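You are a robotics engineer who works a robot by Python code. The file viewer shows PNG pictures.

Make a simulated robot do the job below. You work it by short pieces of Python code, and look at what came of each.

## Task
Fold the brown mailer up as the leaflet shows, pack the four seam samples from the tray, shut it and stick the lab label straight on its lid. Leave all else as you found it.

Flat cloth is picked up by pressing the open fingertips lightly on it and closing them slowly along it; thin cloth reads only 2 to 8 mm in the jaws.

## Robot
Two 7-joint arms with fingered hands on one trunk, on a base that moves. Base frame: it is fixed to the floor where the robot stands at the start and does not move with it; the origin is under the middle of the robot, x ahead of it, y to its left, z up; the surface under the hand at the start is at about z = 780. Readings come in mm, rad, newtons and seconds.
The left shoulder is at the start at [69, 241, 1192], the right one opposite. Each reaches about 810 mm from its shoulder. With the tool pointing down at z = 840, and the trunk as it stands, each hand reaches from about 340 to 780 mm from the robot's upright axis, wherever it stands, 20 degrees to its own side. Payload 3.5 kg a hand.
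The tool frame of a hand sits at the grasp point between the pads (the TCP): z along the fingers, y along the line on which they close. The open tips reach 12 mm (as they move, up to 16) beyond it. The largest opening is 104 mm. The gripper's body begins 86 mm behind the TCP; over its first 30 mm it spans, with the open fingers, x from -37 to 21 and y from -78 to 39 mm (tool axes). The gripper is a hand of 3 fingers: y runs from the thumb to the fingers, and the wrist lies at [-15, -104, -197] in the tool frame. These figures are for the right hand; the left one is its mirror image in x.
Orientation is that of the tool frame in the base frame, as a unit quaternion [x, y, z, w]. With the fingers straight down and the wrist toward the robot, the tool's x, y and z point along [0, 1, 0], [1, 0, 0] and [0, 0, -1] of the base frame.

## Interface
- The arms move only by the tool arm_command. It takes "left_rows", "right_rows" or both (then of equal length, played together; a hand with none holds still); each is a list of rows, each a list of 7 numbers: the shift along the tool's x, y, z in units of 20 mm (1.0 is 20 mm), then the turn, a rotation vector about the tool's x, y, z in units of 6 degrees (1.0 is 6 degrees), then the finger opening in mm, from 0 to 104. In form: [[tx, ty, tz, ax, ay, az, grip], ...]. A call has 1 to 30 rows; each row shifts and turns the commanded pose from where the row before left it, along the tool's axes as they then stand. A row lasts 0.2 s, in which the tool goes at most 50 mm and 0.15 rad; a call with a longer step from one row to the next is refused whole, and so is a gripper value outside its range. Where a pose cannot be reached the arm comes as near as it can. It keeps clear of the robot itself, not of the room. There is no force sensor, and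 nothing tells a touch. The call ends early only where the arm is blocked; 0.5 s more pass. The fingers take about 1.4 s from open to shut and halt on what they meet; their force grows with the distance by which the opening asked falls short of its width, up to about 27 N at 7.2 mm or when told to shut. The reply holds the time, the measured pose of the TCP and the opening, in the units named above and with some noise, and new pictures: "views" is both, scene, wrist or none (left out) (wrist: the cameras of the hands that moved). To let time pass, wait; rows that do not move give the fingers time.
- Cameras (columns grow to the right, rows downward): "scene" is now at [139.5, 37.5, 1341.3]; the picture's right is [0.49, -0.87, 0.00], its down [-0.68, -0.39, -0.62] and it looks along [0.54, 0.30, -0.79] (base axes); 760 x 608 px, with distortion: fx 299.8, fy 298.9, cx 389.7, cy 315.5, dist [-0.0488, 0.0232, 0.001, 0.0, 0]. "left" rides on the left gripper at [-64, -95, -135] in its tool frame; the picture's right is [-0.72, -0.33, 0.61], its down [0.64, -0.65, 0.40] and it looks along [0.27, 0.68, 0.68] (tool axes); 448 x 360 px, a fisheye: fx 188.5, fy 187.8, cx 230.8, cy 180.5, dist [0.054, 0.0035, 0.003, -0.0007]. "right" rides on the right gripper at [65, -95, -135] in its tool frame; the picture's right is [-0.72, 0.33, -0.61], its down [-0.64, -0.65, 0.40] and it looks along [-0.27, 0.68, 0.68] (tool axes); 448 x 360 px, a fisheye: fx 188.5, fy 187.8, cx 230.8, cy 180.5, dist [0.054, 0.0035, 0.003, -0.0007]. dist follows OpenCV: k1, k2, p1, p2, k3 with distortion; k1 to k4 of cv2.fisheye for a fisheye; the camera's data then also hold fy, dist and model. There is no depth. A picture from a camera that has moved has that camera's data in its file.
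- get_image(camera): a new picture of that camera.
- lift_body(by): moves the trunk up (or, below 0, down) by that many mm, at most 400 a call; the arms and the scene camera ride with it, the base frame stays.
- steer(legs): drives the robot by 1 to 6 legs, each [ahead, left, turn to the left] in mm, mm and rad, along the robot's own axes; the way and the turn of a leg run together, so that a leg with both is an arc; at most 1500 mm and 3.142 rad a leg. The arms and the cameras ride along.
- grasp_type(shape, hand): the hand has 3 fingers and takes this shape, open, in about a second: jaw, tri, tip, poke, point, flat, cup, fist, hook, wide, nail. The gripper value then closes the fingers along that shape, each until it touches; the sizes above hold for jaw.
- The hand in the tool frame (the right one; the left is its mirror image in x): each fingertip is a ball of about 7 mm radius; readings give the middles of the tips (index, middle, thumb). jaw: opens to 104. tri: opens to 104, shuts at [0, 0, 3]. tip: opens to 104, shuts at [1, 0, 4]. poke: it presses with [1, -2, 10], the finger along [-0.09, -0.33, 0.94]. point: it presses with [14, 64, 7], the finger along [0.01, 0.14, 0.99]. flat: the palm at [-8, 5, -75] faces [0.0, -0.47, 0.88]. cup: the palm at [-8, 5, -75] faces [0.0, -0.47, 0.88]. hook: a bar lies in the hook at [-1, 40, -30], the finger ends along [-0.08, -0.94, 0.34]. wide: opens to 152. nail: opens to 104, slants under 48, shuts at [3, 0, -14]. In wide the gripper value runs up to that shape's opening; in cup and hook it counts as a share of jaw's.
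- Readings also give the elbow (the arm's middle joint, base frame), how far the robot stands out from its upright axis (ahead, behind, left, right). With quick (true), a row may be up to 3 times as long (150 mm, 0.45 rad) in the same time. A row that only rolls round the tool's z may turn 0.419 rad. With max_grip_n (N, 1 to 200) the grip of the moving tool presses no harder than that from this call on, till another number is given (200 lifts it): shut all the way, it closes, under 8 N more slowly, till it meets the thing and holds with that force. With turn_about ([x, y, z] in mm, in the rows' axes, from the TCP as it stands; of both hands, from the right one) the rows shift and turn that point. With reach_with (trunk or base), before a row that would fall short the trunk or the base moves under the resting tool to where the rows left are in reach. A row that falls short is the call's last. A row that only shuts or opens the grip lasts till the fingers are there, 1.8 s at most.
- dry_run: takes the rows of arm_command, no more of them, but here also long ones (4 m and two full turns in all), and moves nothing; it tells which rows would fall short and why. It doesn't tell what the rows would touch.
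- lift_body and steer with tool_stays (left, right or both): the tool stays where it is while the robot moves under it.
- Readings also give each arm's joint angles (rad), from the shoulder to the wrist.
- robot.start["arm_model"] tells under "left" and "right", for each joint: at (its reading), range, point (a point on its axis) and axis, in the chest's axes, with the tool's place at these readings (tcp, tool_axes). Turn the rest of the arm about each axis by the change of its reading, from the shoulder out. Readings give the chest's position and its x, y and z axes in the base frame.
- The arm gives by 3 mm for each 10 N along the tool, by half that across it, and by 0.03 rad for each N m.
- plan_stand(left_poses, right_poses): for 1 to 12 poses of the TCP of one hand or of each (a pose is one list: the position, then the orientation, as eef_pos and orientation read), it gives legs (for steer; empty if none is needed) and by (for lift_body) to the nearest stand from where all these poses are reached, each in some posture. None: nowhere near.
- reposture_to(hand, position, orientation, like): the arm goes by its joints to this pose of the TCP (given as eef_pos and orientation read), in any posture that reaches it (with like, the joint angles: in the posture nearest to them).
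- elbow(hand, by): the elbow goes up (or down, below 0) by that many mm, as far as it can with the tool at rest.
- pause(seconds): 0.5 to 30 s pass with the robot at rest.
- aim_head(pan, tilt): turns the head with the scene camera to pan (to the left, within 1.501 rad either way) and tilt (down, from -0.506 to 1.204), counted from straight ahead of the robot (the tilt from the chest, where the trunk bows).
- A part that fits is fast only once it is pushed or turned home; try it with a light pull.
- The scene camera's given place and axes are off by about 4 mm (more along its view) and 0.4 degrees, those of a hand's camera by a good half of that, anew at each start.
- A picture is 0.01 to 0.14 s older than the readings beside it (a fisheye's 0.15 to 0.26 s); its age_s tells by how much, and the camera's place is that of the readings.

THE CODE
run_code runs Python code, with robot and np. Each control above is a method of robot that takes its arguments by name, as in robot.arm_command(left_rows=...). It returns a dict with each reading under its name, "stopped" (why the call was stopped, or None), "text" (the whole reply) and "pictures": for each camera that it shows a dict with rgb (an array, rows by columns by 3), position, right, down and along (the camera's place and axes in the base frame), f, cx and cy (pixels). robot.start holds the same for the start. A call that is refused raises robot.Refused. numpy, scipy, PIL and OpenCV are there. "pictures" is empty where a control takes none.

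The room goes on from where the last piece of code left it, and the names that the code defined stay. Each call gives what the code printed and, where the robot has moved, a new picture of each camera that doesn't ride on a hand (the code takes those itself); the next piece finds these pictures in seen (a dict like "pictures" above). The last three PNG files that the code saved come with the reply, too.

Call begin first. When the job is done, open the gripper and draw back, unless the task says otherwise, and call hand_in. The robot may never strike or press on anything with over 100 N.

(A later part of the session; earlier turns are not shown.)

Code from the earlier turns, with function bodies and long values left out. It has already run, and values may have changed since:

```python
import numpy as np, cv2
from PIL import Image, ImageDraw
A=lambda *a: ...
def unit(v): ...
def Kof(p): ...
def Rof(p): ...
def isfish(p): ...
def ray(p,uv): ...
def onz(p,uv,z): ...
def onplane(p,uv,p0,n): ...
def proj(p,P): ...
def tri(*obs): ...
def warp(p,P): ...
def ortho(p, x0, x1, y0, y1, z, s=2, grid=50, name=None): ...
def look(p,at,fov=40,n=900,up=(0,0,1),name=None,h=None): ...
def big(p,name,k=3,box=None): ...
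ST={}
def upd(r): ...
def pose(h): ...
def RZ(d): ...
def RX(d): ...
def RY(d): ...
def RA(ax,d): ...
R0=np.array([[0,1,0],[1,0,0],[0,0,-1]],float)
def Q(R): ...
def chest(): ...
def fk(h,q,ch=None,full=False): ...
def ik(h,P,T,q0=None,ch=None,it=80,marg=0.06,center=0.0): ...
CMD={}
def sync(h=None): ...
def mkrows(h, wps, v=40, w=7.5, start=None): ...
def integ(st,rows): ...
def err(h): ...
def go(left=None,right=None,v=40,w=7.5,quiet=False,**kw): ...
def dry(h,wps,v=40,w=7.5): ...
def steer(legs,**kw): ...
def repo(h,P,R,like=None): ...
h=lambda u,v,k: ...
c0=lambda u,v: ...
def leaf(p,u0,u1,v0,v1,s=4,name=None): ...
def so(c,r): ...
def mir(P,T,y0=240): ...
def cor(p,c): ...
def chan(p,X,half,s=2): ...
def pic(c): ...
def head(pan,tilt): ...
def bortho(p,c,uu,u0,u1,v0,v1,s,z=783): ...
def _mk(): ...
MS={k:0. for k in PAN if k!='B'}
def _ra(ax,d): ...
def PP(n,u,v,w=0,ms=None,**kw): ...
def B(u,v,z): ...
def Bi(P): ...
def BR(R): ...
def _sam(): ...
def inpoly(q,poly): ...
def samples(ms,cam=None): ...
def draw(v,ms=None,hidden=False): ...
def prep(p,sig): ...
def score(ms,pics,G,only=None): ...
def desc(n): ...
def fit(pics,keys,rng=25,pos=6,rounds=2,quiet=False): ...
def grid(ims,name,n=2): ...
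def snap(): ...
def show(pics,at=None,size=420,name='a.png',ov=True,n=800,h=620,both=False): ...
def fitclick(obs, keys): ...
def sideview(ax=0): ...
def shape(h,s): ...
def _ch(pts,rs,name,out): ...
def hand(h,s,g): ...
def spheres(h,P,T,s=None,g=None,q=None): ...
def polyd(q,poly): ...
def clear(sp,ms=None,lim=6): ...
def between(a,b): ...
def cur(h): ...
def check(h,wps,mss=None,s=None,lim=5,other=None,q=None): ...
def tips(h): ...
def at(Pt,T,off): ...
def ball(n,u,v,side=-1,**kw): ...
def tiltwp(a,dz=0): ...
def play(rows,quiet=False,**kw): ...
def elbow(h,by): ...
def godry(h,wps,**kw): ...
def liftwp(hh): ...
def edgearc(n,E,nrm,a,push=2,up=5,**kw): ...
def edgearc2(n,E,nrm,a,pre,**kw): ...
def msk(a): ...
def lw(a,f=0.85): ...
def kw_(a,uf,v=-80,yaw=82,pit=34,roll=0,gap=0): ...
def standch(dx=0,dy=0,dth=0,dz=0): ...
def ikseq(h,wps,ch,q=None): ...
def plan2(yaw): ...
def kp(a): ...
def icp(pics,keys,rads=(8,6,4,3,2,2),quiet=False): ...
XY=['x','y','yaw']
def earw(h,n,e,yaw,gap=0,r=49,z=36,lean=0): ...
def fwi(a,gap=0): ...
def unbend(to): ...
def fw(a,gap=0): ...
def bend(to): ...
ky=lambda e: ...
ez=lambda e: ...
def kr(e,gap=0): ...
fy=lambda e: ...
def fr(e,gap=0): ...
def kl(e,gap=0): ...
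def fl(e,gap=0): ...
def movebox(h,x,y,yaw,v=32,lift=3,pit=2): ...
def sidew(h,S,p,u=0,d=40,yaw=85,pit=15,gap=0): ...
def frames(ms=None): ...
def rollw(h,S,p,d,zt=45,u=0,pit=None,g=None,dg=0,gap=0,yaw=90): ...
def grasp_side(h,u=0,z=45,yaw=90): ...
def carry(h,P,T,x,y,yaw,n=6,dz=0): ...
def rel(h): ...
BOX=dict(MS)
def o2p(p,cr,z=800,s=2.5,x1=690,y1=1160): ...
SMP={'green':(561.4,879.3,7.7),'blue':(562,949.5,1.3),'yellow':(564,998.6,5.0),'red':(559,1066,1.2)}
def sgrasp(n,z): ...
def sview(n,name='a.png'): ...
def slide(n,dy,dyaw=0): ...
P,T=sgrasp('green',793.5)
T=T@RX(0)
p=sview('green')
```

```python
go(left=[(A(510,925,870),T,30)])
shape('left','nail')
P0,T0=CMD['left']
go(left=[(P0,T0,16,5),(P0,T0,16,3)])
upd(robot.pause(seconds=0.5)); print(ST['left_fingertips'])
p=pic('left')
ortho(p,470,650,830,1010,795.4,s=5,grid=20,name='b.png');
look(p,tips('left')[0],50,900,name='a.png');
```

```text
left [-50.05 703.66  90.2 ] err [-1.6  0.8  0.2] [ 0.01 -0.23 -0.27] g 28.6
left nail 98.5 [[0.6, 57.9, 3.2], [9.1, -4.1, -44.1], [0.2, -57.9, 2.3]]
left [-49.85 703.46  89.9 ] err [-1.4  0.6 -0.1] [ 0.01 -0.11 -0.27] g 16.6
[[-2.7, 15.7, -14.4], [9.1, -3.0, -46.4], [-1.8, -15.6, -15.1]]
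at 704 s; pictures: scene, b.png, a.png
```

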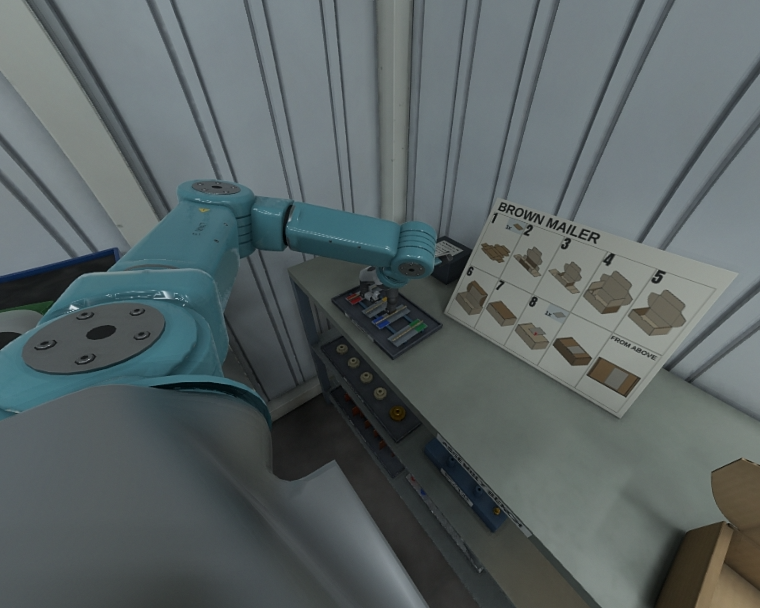

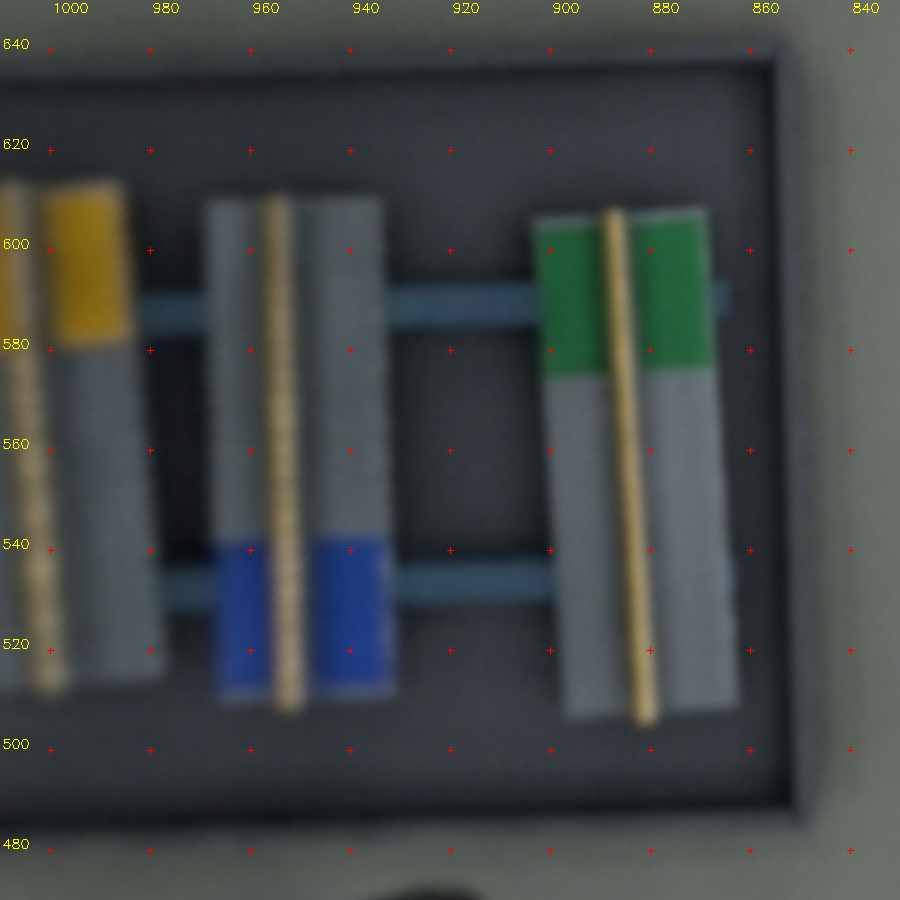

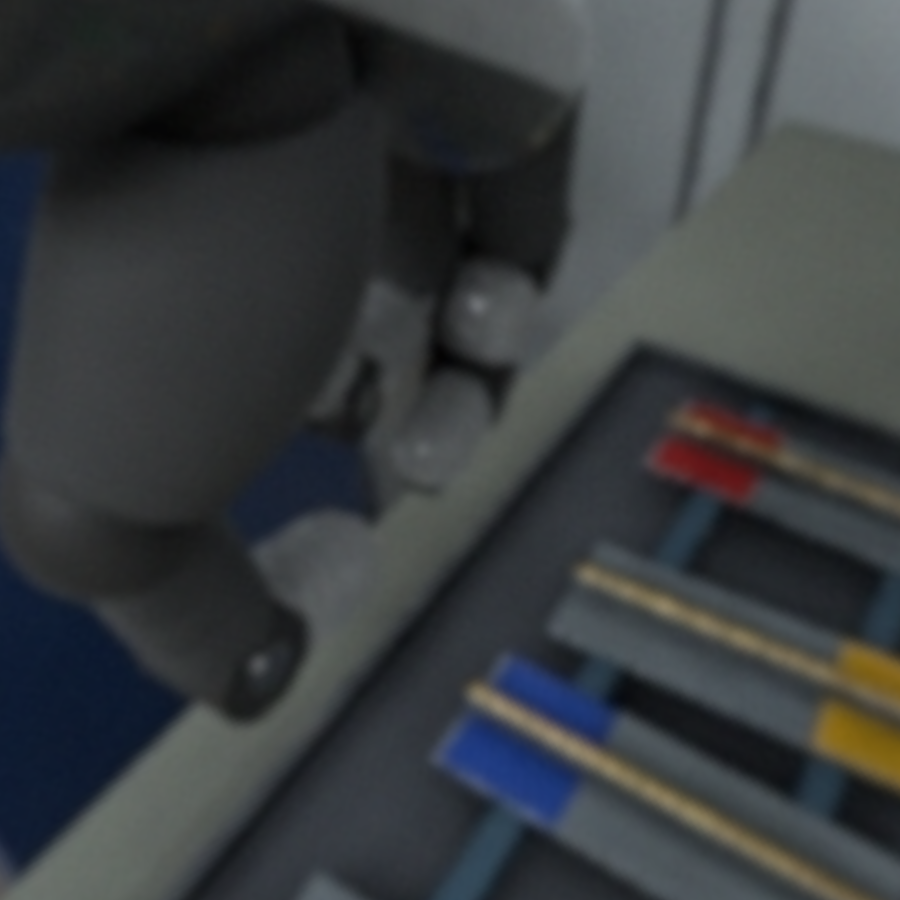

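```python
SMP['green']=(557.6,882.9,3.8)
def ngrasp(n,z):
    x,y,a=SMP[n]; T=RZ(90+a)@R0
    return A(x,y,z)-T@A(-2.5,0,0),T
P,T=ngrasp('green',786)
go(left=[(P+A(0,0,35),T,13),(P+A(0,0,10),T,13,3)])
print(tips('left')[[0,2]])
go(left=[(P+A(0,0,3),T,13,3)]); print(tips('left')[[0,2]])
go(left=[(P,T,13,2)]); print(tips('left')[[0,2]])
go(left=[(P,T,0,1),(P,T,0,4)],max_grip_n=8); print(tips('left')[[0,2]])
p=sview('green','b.png')
go(left=[(P+A(0,0,10),T,0,3)])
for i in range(3):
    upd(robot.pause(seconds=1.5)); print(ST['left_grip_width'],tips('left')[[0,2]].ravel())
p=sview('green')
```

```text
left [ -4.01 661.    17.7 ] err [-0.61  0.47  1.7 ] [-0.    0.11  0.33] g 13.2
[[557.21 897.43 810.69]
 [557.12 869.55 813.3 ]]
left [ -4.21 661.9   10.6 ] err [-0.81  1.37  1.6 ] [-0.    0.11  0.33] g 13.2
[[557.01 898.33 803.59]
 [556.92 870.45 806.2 ]]
left [ -3.51 661.4    8.9 ] err [-0.11  0.87  2.9 ] [-0.    0.11  0.33] g 13.3
[[557.35 897.2  802.69]
 [557.62 869.95 804.5 ]]
left [ -3.51 661.     8.7 ] err [-0.11  0.47  2.7 ] [0.   0.   0.21] g 1.2
[[559.2  889.11 802.6 ]
 [558.67 873.73 804.3 ]]
left [ -4.71 659.9   17.6 ] err [-1.31 -0.63  1.6 ] [-0.    0.11  0.33] g 0.8
0.8 [558.12 887.91 811.39 557.6  872.53 813.09]
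0.8 [558.11 888.02 811.39 557.62 872.64 813.09]
0.8 [558.11 888.02 811.39 557.62 872.64 813.09]
at 716 s; pictures: scene, b.png, a.png
```

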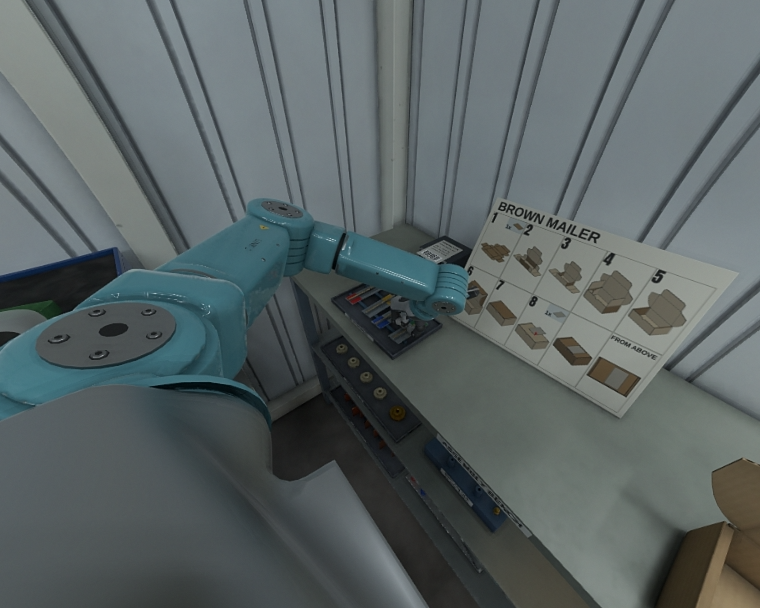

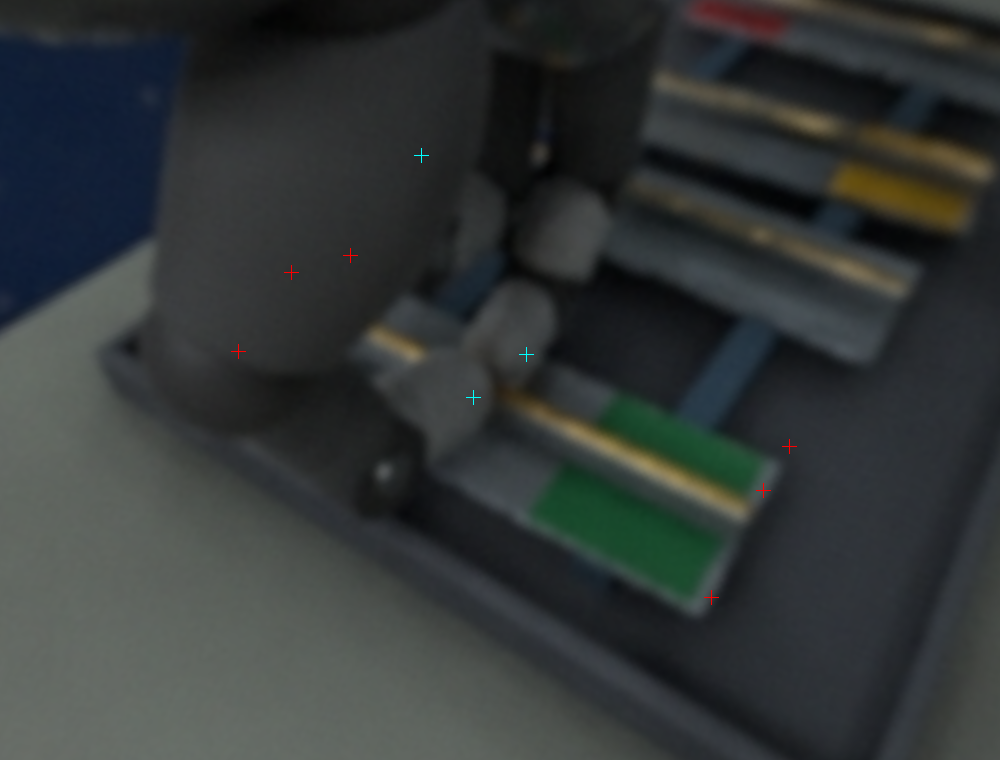

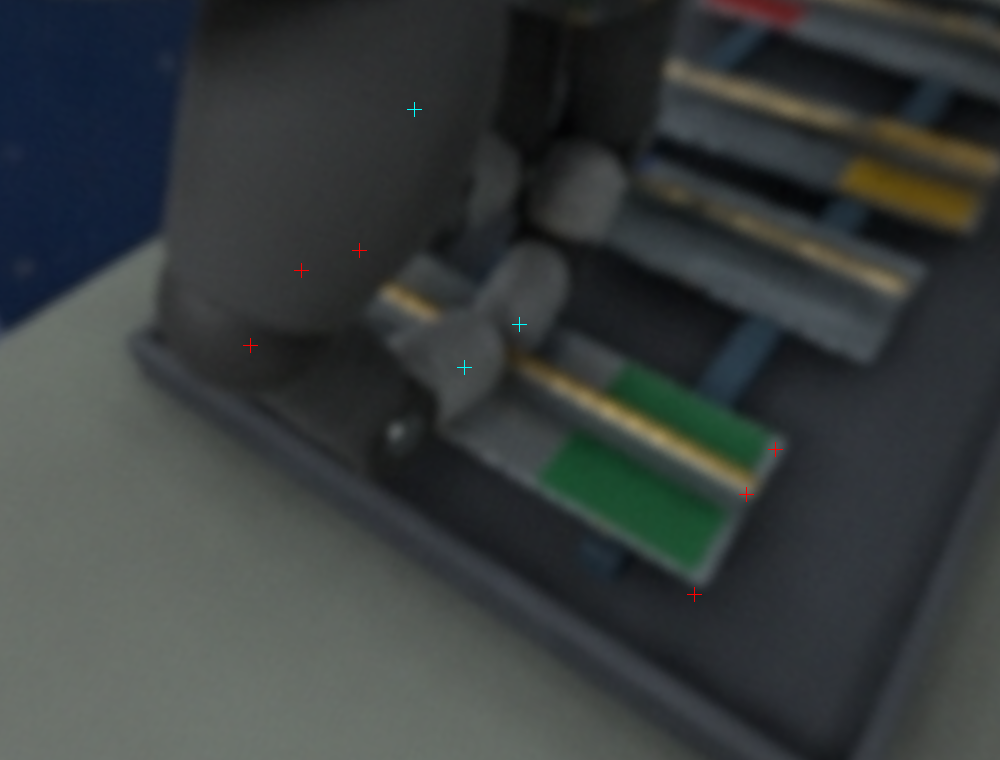

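```python
def inhand(name='a.png',h='left'):
    robot.pause(seconds=0.5); p=pic(h); P,T=pose(h)
    v=look(p,P+T@A(0,0,-8),60,700,h=560,up=-T[:,2]*-1 if False else -T[:,2]); im=np.ascontiguousarray(v['rgb'])
    C=A([[50,17.5,-6.7],[50,-17.5,-6.7],[-50,-17.5,-6.7],[-50,17.5,-6.7]])+A(-2.5,-2,0)
    for uv in proj(v,C@T.T+P): cv2.drawMarker(im,tuple(int(k) for k in uv),(255,0,0),cv2.MARKER_CROSS,14,1)
    if name: Image.fromarray(im).save(name)
    return im
P,T=CMD['left']
def turnpath(y0,y1,z=835): return [(A(545,y0+(y1-y0)*t,z),RZ(90-180*t)@R0) for t in np.linspace(0,1,7)]
wl=[(A(P[0],P[1],830),T)]+turnpath(830,600)
q=check('left',wl,lim=30); print(q); print(dry('left',wl)[:100])
i0=inhand(None)
go(left=wl,v=25,w=6)
i1=inhand(None); grid([i0,i1],'a.png')
print(ST['left_joint angles'],ST['left_elbow'])
```

```text
0  {} (504.7, 'wrist', 'index')
1  {} (452.5, 'wrist', 'index')
2  {} (429.9, 'cam', 'index')
3  {} (405.4, 'cam', 'index')
4  {} (414.9, 'cam', 'index')
5  {} (432.0, 'cam', 'cam')
6  {} (390.8, 'palm', 'itip')
7  {} (351.9, 'index', 'itip')
[ 1.76  0.81 -1.99  1.76  2.06 -0.7  -0.95]
every row is in reach
left fingertips at the last pose, as now bent (base frame): [[540.0, 595.0, 85
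left [-16.51 377.82  57.  ] err [-2.6 -0.   2. ] [-0.23  0.23 -0.  ] g 0.1
[1.724, 0.824, -1.929, 1.775, 2.021, -0.728, -0.925] [388.2, 903.6, 1133.9]
at 725 s; pictures: scene, a.png
```

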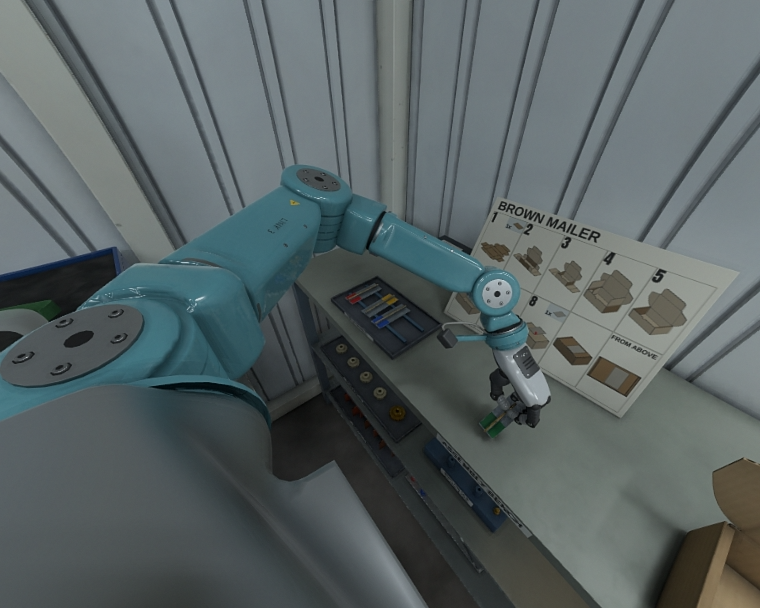

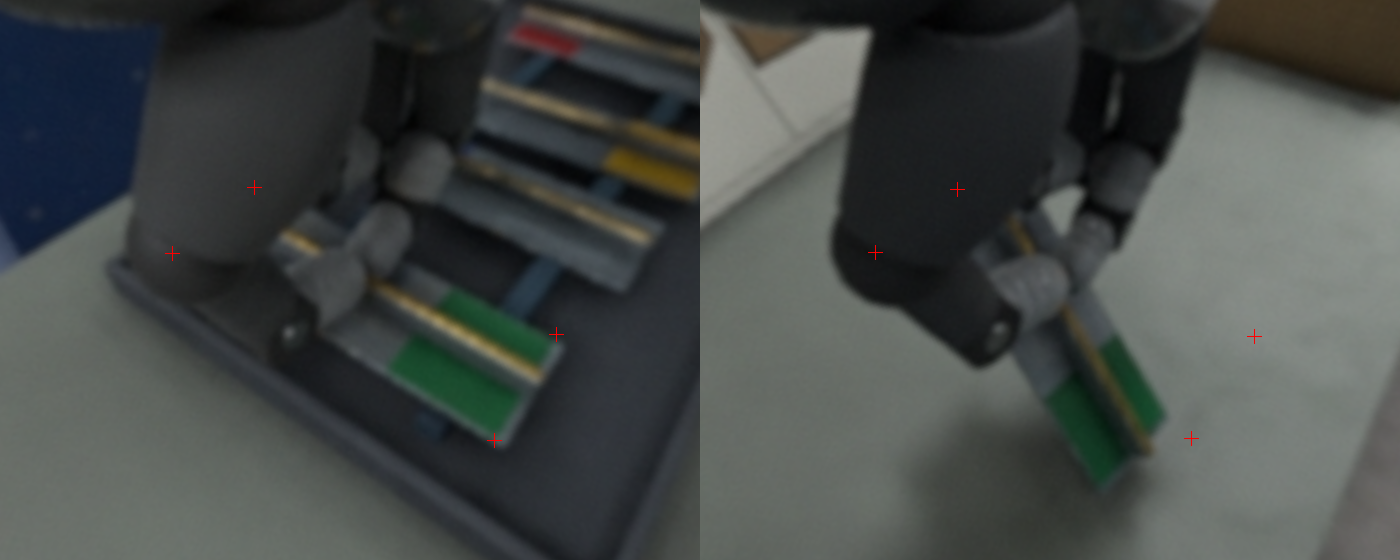

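```python
P,T=CMD['left']
go(left=[(A(P[0],P[1],810),T,0,4),(A(P[0],P[1],782),T,0,8),(A(P[0],P[1],774),T,0,4)])
print(tips('left')[[0,2]])
i0=inhand(None)
P,T=CMD['left']
go(left=[(P,T,10,3),(P,T,12,2),(P+A(0,0,15),T,12,3),(P+A(0,60,70),T,12)])
robot.pause(seconds=0.5); p=pic('left')
ortho(p,470,630,520,680,781.5,s=5,grid=20,name='b.png'); Image.fromarray(i0).save('a.png'); print(P)
```

```text
left [-14.91 376.71   1.1 ] err [-1.  -1.1  7.1] [-0.34  0.11  0.11] g 0.1
[[539.84 595.58 796.43]
 [542.02 606.   798.36]]
left [-14.53 436.61  65.2 ] err [-0.7 -1.2  1.2] [-0.34  0.11  0.23] g 12.7
[545. 600. 774.]
at 732 s; pictures: scene, b.png, a.png
```

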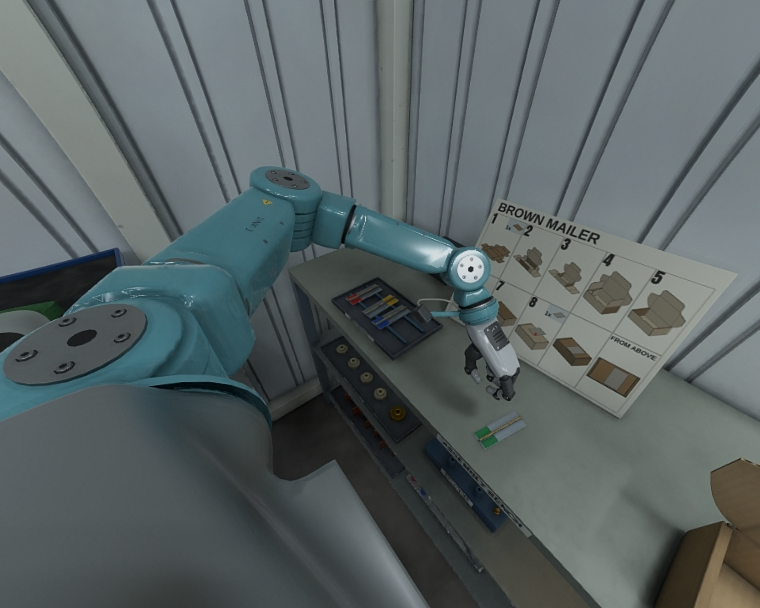

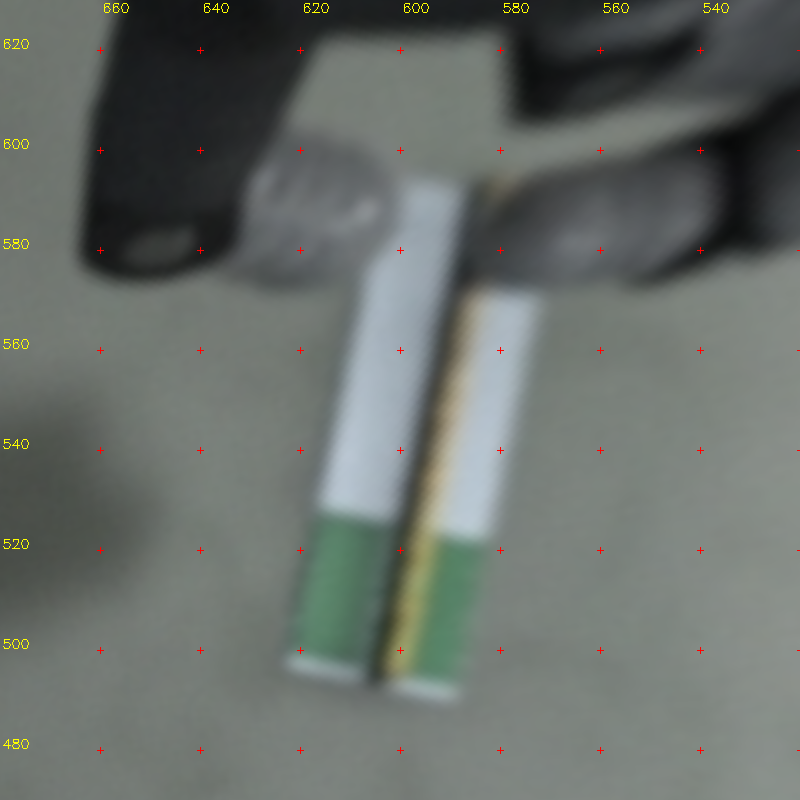

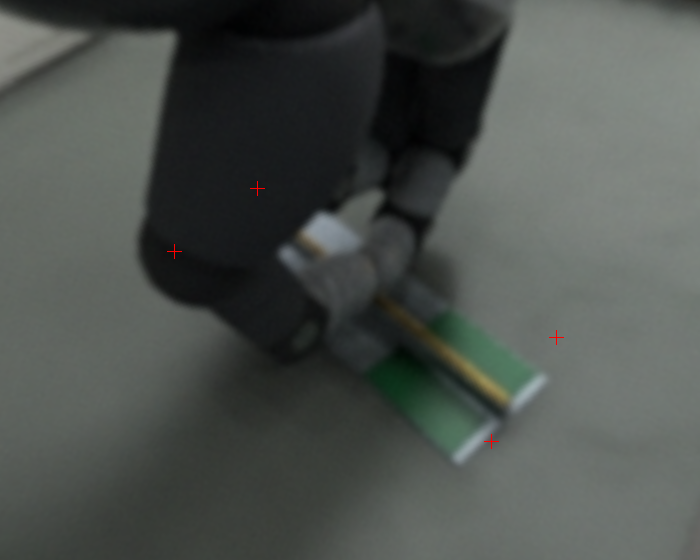

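```python
def npose(x,y,a,z,side=-1,pit=0):
    T=RZ(90*side+a)@RY(-pit)@R0
    return A(x,y,z)-T@A(-2.3,0,-7.3),T     # z: height of the surface the nails stand on
def nailpick(x,y,a,z,side,force=27):
    P,T=npose(x,y,a,z,side)
    go(left=[(P+A(0,0,30),T,12),(P+A(0,0,8),T,12,3),(P+A(0,0,8),T,12,2)],quiet=True)
    e=err('left')[0]; P=P-A(e[0],e[1],0)
    go(left=[(P+A(0,0,-2.5),T,12,4)]); print(' tips',tips('left')[[0,2]].ravel())
    go(left=[(P+A(0,0,-2.5),T,0,1),(P+A(0,0,-2.5),T,0,4)],max_grip_n=force); print(' tips',tips('left')[[0,2]].ravel(),ST['left_fingertips'])
    return P,T
P,T=nailpick(542.2,595.8,-11.1,781.5,-1,200)
i0=inhand(None)
go(left=[(P+A(0,0,30),T,0,5)]); print(ST['left_fingertips'])
i1=inhand(None)
go(left=[(P+A(0,40,30),RZ(30)@T),(P+A(0,80,30),RZ(60)@T),(P+A(0,40,30),RZ(30)@T),(P+A(0,0,30),RZ(10)@T)],v=25,w=6); print(ST['left_fingertips'])
i2=inhand(None)
grid([i0,i1,i2],'a.png')
```

```text
left [-15.02 371.71  -5.4 ] err [-1.31 -0.21  2.9 ] [-0.14 -0.22 -0.15] g 12.7
 tips [538.93 582.57 789.11 544.24 607.73 790.57]
left [-14.32 373.61  -4.2 ] err [-0.61  1.69  4.1 ] [-0.14 -0.22 -0.04] g 0.0
 tips [539.93 591.03 789.99 543.22 606.19 791.17] [[-3.6, 5.6, -14.2], [8.4, -2.1, -55.1], [-3.3, -9.9, -15.4]]
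left [-15.02 373.11  26.5 ] err [-1.31  1.19  2.3 ] [-0.14 -0.22 -0.15] g 0.0
[[-3.6, 5.6, -14.2], [7.8, -2.2, -58.5], [-1.4, -10.6, -14.9]]
left [-15.22 372.31  24.2 ] err [-1.51  0.39  0.  ] [ 0.    0.11 -0.05] g 0.0
[[-4.5, 4.4, -13.9], [7.8, -2.2, -58.5], [-1.4, -10.6, -14.9]]
at 744 s; pictures: scene, a.png
```

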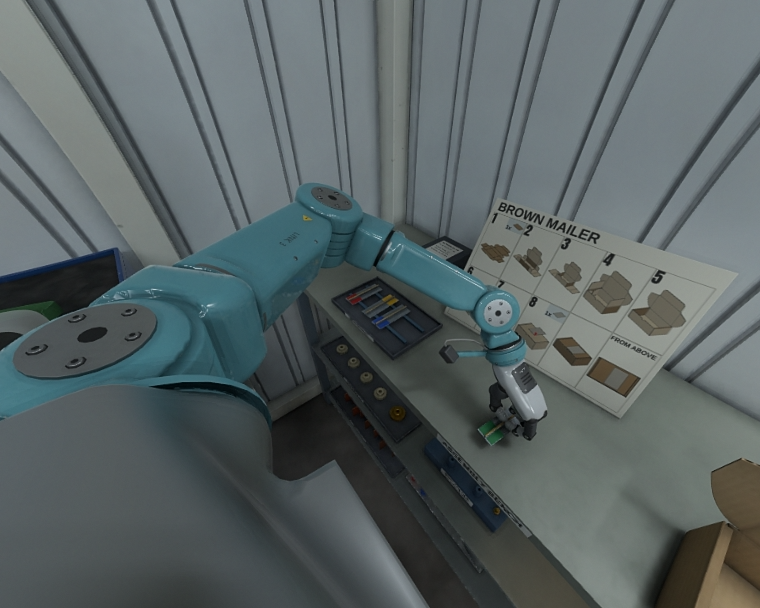

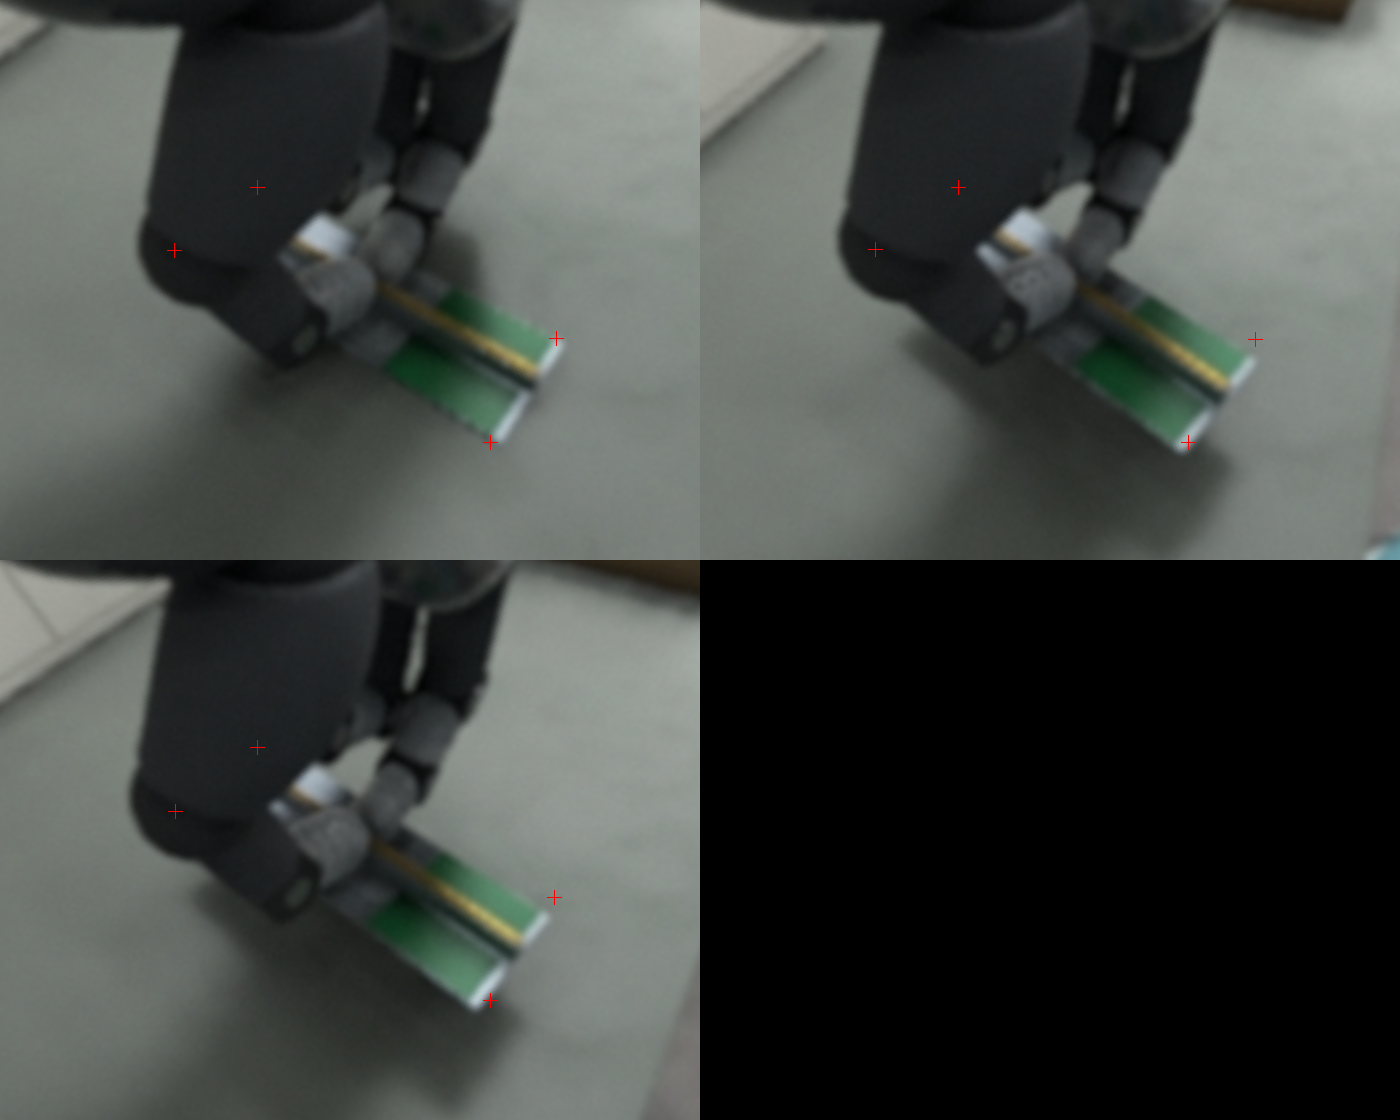

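```python
r=upd(robot.steer(legs=[[0,-190,0]],tool_stays='left')); print(r['stopped'],ST['robot x, y, heading'],pose('left')[0]); sync()
head(0.15,0.9)
ps=snap(); MS.update(BOX); icp(ps,XY,rads=(5,3,2))
def placepath(v,pit,u=4):
    c=B(u,v,0); a=MS['yaw']
    P,T=npose(c[0],c[1],a,780+3.2+1.5,-1,pit); P0,T0=npose(c[0],c[1],a,780+3.2+1.5,-1,0)
    Pm=B(u,np.clip(v,-35,35),0); Pm[2]=P0[2]
    Pa=B(-8,190,0); Pa[2]=P0[2]
    return [(Pa+A(0,0,35),T0),(Pa+A(0,0,95),T0),(Pm+A(0,0,95),T0),(Pm*0.5+P*0.5+A(0,0,55),T),(P+A(0,0,15),T),(P+A(0,0,3),T)]
for v,pit in((-55,10),(55,-8)):
    wl=placepath(v,pit); check('left',wl+[(wl[-1][0],None,9)],lim=8); print(dry('left',wl)[:50])
grid([inhand(None)],'b.png',1); show(ps[:2])
```

```text
None [82.2, 263.3, 0.003] [544.  594.  804.4]
{'x': 559.5, 'y': 222.6, 'yaw': 0.1}
0  {} (363.4, 'index', 'itip')
1  {} (345.8, 'index', 'itip')
2  {} (133.5, 'palm', 'itip')
3  {'wrist-D': 6.1, 'wrist-T': 1.4, 'forearm-T': 3.4} (150.6, 'palm', 'itip')
4  {'wrist-D': -2.2, 'forearm-D': -0.2, 'wrist-T': -0.4, 'forearm-T': 1.7, 'wrist-WL': 0.4, 'forearm-WL': 2.3, 'index-FR': 7.6, 'index-KR': 5.8, 'index-SR': 7.2, 'index-PR': 2.8, 'index-IR': -0.3} (163.2, 'palm', 'itip')
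5  {'ttip-B': 3.6, 'itip-B': 4.7, 'thumb-B': 4.6, 'wrist-D': -2.6, 'forearm-D': -0.7, 'wrist-T': 3.6, 'forearm-T': 5.5, 'wrist-WL': 0.0, 'forearm-WL': 1.9, 'index-FR': 5.8, 'index-KR': 3.6, 'index-SR': 7.2, 'index-IR': -0.3, 'ttip-table': 6.8, 'itip-table': 7.9, 'thumb-table': 7.8} (170.9, 'palm', 'itip')
6  {'ttip-B': 2.8, 'itip-B': 5.4, 'thumb-B': 3.8, 'wrist-D': -2.6, 'forearm-D': -0.7, 'wrist-T': 3.6, 'forearm-T': 5.5, 'wrist-WL': 0.0, 'forearm-WL': 1.9, 'index-FR': 3.7, 'index-KR': 1.1, 'index-SR': 4.5, 'index-PR': 6.9, 'index-IR': -3.0, 'ttip-table': 6.0, 'thumb-table': 7.0} (170.9, 'palm', 'itip')
every row is in reach
left fingertips at the last 
0  {} (363.4, 'index', 'itip')
1  {} (345.8, 'index', 'itip')
2  {} (199.3, 'index', 'itip')
3  {} (211.8, 'palm', 'itip')
4  {'thumb-PL': 2.8, 'ttip-IL': 7.7, 'thumb-IL': 2.8} (237.9, 'palm', 'itip')
5  {'ttip-B': 5.8, 'itip-B': 3.1, 'index-B': 6.4, 'thumb-KL': 6.9, 'wrist-WL': 5.7, 'forearm-WL': 7.9, 'thumb-PL': 5.3, 'ttip-IL': 7.7, 'thumb-IL': 2.5, 'itip-table': 6.3} (243.7, 'palm', 'itip')
6  {'ttip-B': 6.4, 'itip-B': 2.5, 'index-B': 5.7, 'ttip-KL': 6.8, 'thumb-KL': 4.7, 'wrist-WL': 5.7, 'forearm-WL': 7.9, 'thumb-PL': 3.7, 'ttip-IL': 3.3, 'thumb-IL': 0.7, 'itip-table': 5.7} (243.7, 'palm', 'itip')
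every row is in reach
left fingertips at the last
at 750 s; pictures: scene, b.png, a.png
```

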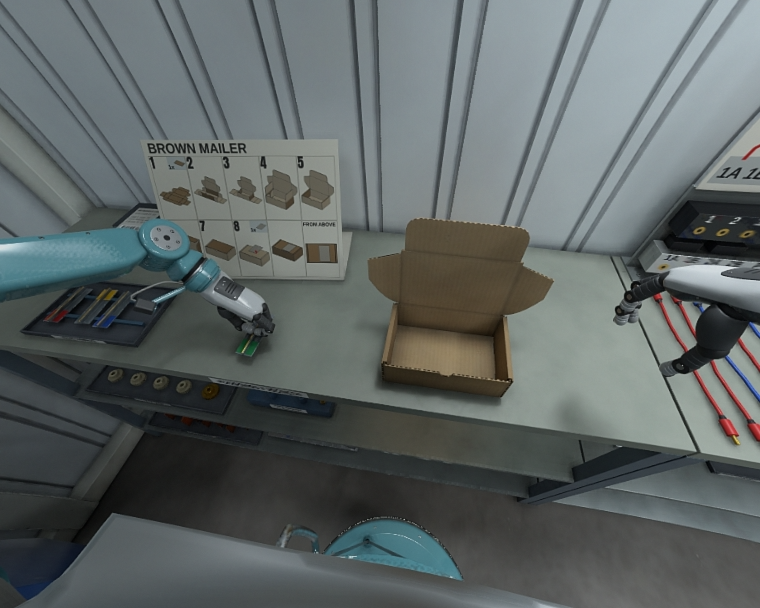

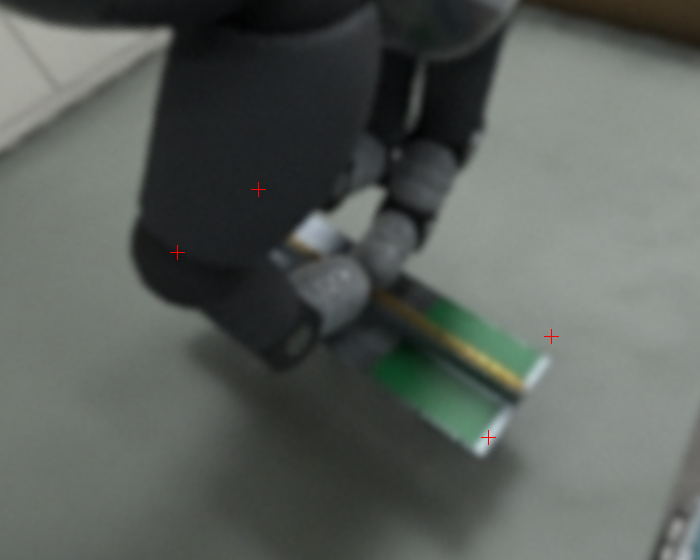

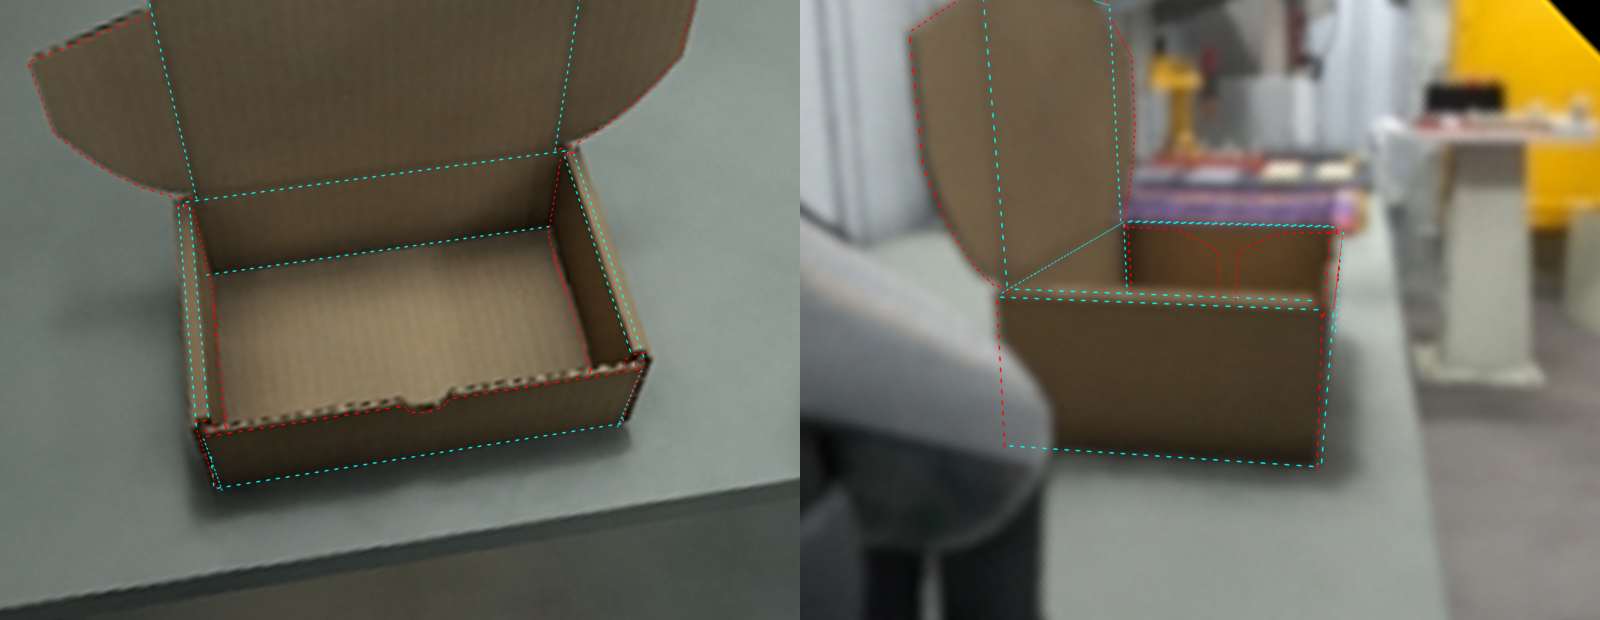

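```python
def placepath(v,pit,u=0,da=6):
    c=B(u,v,0); a=MS['yaw']+da
    P,T=npose(c[0],c[1],a,780+3.2+1.5,-1,pit); P0,T0=npose(c[0],c[1],a,780+3.2+1.5,-1,0)
    Pm=B(u-3,np.clip(v,-35,35),0); Pm[2]=P0[2]
    Pa=B(-8,190,0); Pa[2]=P0[2]
    return [(Pa+A(0,0,35),T0),(Pa+A(0,0,98),T0),(Pm+A(0,0,98),T0),(Pm*0.7+P*0.3+A(0,0,55),T),(P+A(0,0,15),T),(P+A(0,0,4),T,None,3)]
wl=placepath(-52,12); check('left',wl+[(wl[-1][0],None,9)],lim=6)
go(left=wl,v=25,w=6)
print(Bi(tips('left'))[[0,2]])
ps=snap(); show(ps[:2],at=B(0,-30,20),size=260,ov=False)
```

```text
0  {} (363.2, 'index', 'itip')
1  {} (345.3, 'index', 'itip')
2  {} (131.0, 'palm', 'itip')
3  {} (155.9, 'palm', 'itip')
4  {'index-PR': 5.9, 'index-IR': 4.2} (166.3, 'palm', 'itip')
5  {'ttip-B': 4.3, 'itip-B': 5.8, 'thumb-B': 4.5, 'index-IR': 4.2} (173.2, 'palm', 'itip')
6  {'ttip-B': 3.3, 'thumb-B': 3.5, 'index-KR': 5.5, 'index-IR': 1.5} (173.2, 'palm', 'itip')
left [  3.43 -56.14   2.7 ] err [ 0.99 -2.87  1.14] [ 0.05 -0.18 -0.19] g 0.0
[[ -0.77 -57.81  16.13]
 [ -1.75 -44.22  15.29]]
at 757 s; pictures: scene, a.png
```

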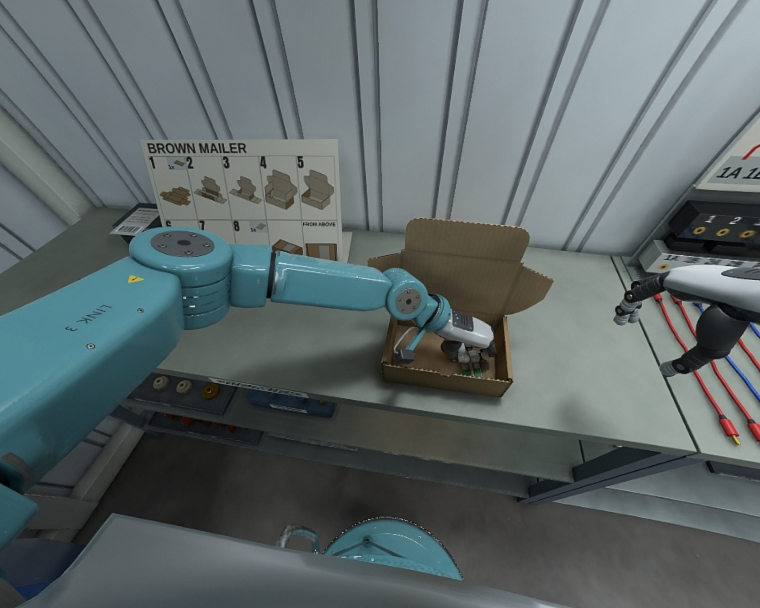

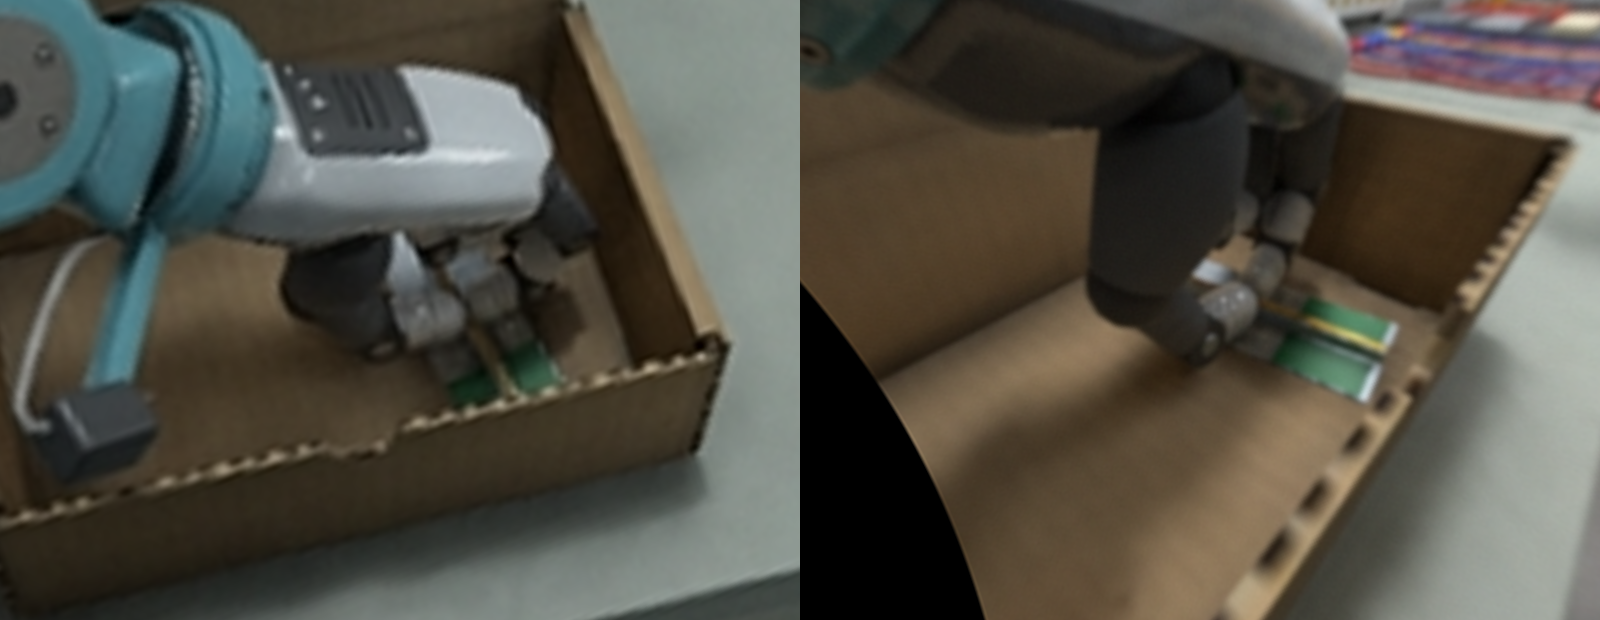

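```python
def release(wl):
    P,T=wl[-1][:2]
    go(left=[(P-A(0,0,2),T,0,1),(P-A(0,0,2),T,9,2),(P-A(0,0,2),T,9,2)],quiet=True)
    go(left=[(wl[4][0]+A(0,0,5),T,9,3),wl[3][:2],wl[2][:2],(wl[1][0]+A(-10,20,0),wl[1][1])],v=30,quiet=True)
release(wl)
ps=snap(); icp(ps,XY,rads=(5,3,2)); show(ps[:2],at=B(0,-10,20),size=280,name='b.png')
def totray(y):
    r=steer([[0,458-ST['robot x, y, heading'][1],0]]); sync()
    P,T=CMD['left']
    wl=[(A(535,P[1]+(y-P[1])*t,880),RZ(-84+174*t)@R0,12) for t in np.linspace(0,1,6)[1:]]
    wl[-1]=(A(510,y,870),RZ(88)@R0,12)
    godry('left',wl)
totray(985)
robot.pause(seconds=0.5); p=pic('left')
ortho(p,490,630,900,1100,795.4,s=5,grid=20,name='a.png');
```

```text
{'x': 559.1, 'y': 222.5, 'yaw': 0.1}
steer None [81.8, 463.0, 0.003]
left [-49.4  762.54  89.1 ] err [-2.  -0.1 -0.9] [-0.24 -0.34  0.05] g 11.2
at 771 s; pictures: scene, b.png, a.png
```

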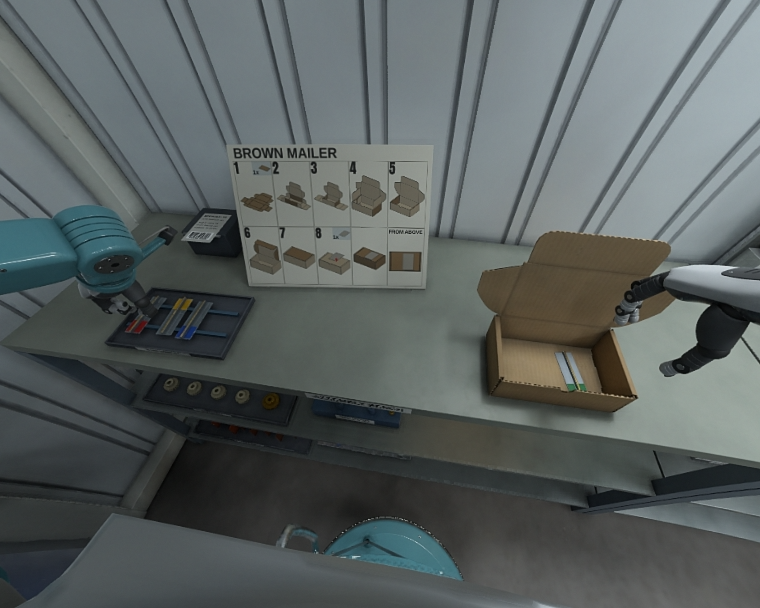

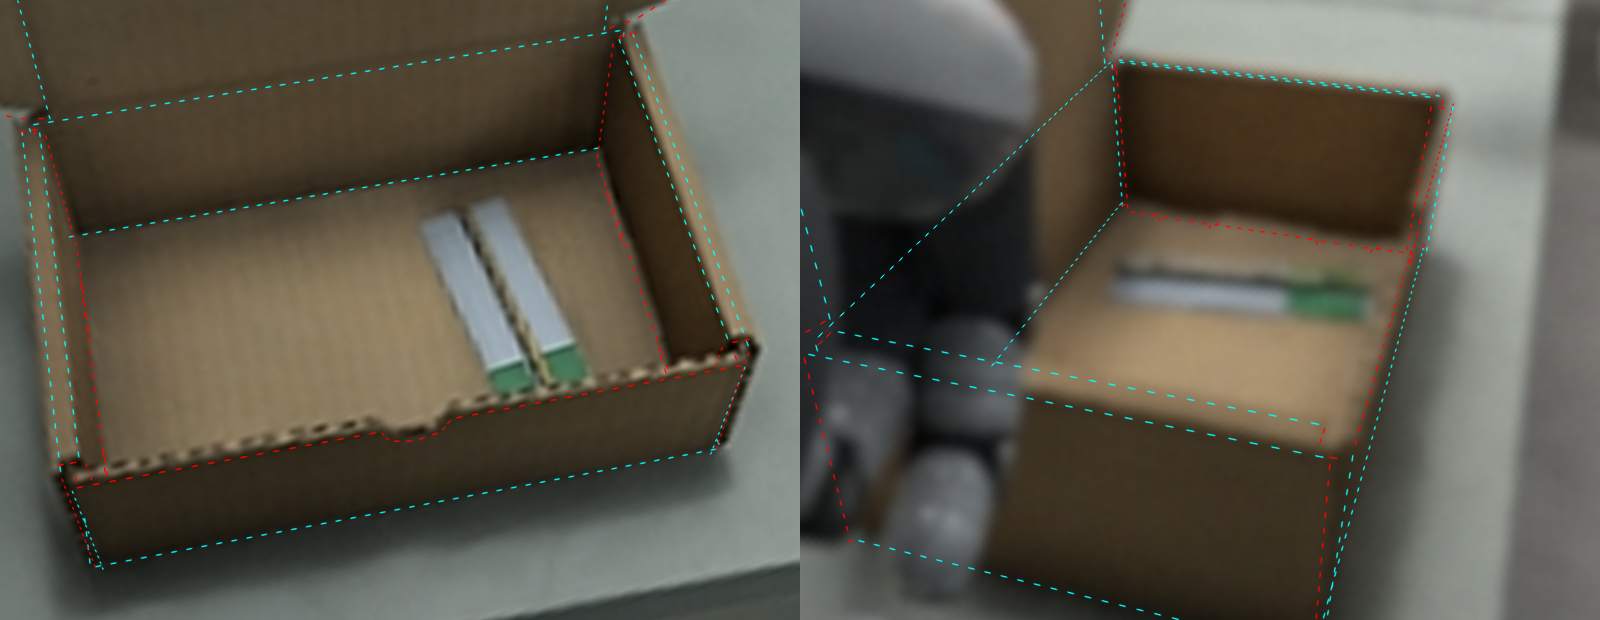

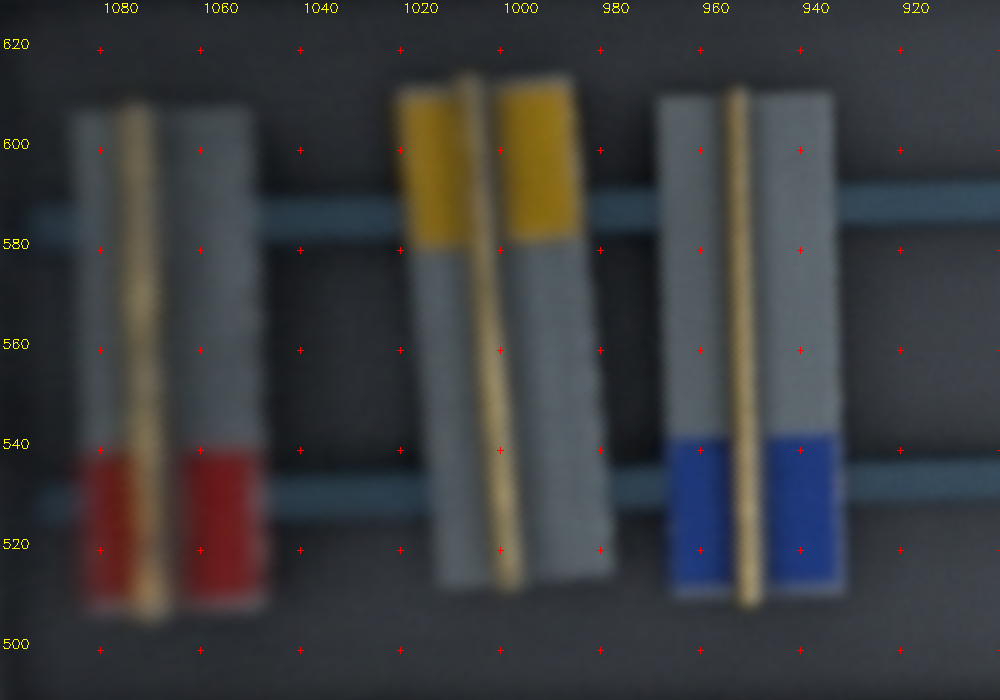

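```python
SMP.update(blue=(561.3,949.7,1.5),yellow=(563.8,999,5.0),red=(558.6,1066.2,1.6))
def fetch(n):
    x,y,a=SMP[n]
    P,T=nailpick(x+1,y,a,795.4,1,200)
    go(left=[(P+A(0,0,14),T,0,4)],quiet=True); i0=inhand(None); print(ST['left_fingertips'])
    return P,T,i0
P,T,i0=fetch('blue')
go(left=[(P+A(0,0,35),T,0,4)],quiet=True); i1=inhand(None)
grid([i0,i1],'a.png')
```

```text
left [  1.82 727.02   8.  ] err [-0.9   0.62  2.4 ] [-0.12  0.11 -0.24] g 11.7
 tips [562.35 962.3  801.97 561.95 935.18 803.12]
left [  2.02 727.12   7.8 ] err [-0.7   0.72  2.2 ] [-0.11 -0.   -0.24] g 0.9
 tips [562.86 956.   801.49 562.9  940.4  803.92] [[-3.5, 6.3, -13.7], [9.2, -4.5, -52.6], [-3.2, -9.3, -16.1]]
[[-3.5, 6.3, -13.7], [9.4, -2.2, -58.8], [-3.5, -9.0, -14.3]]
at 780 s; pictures: scene, a.png
```

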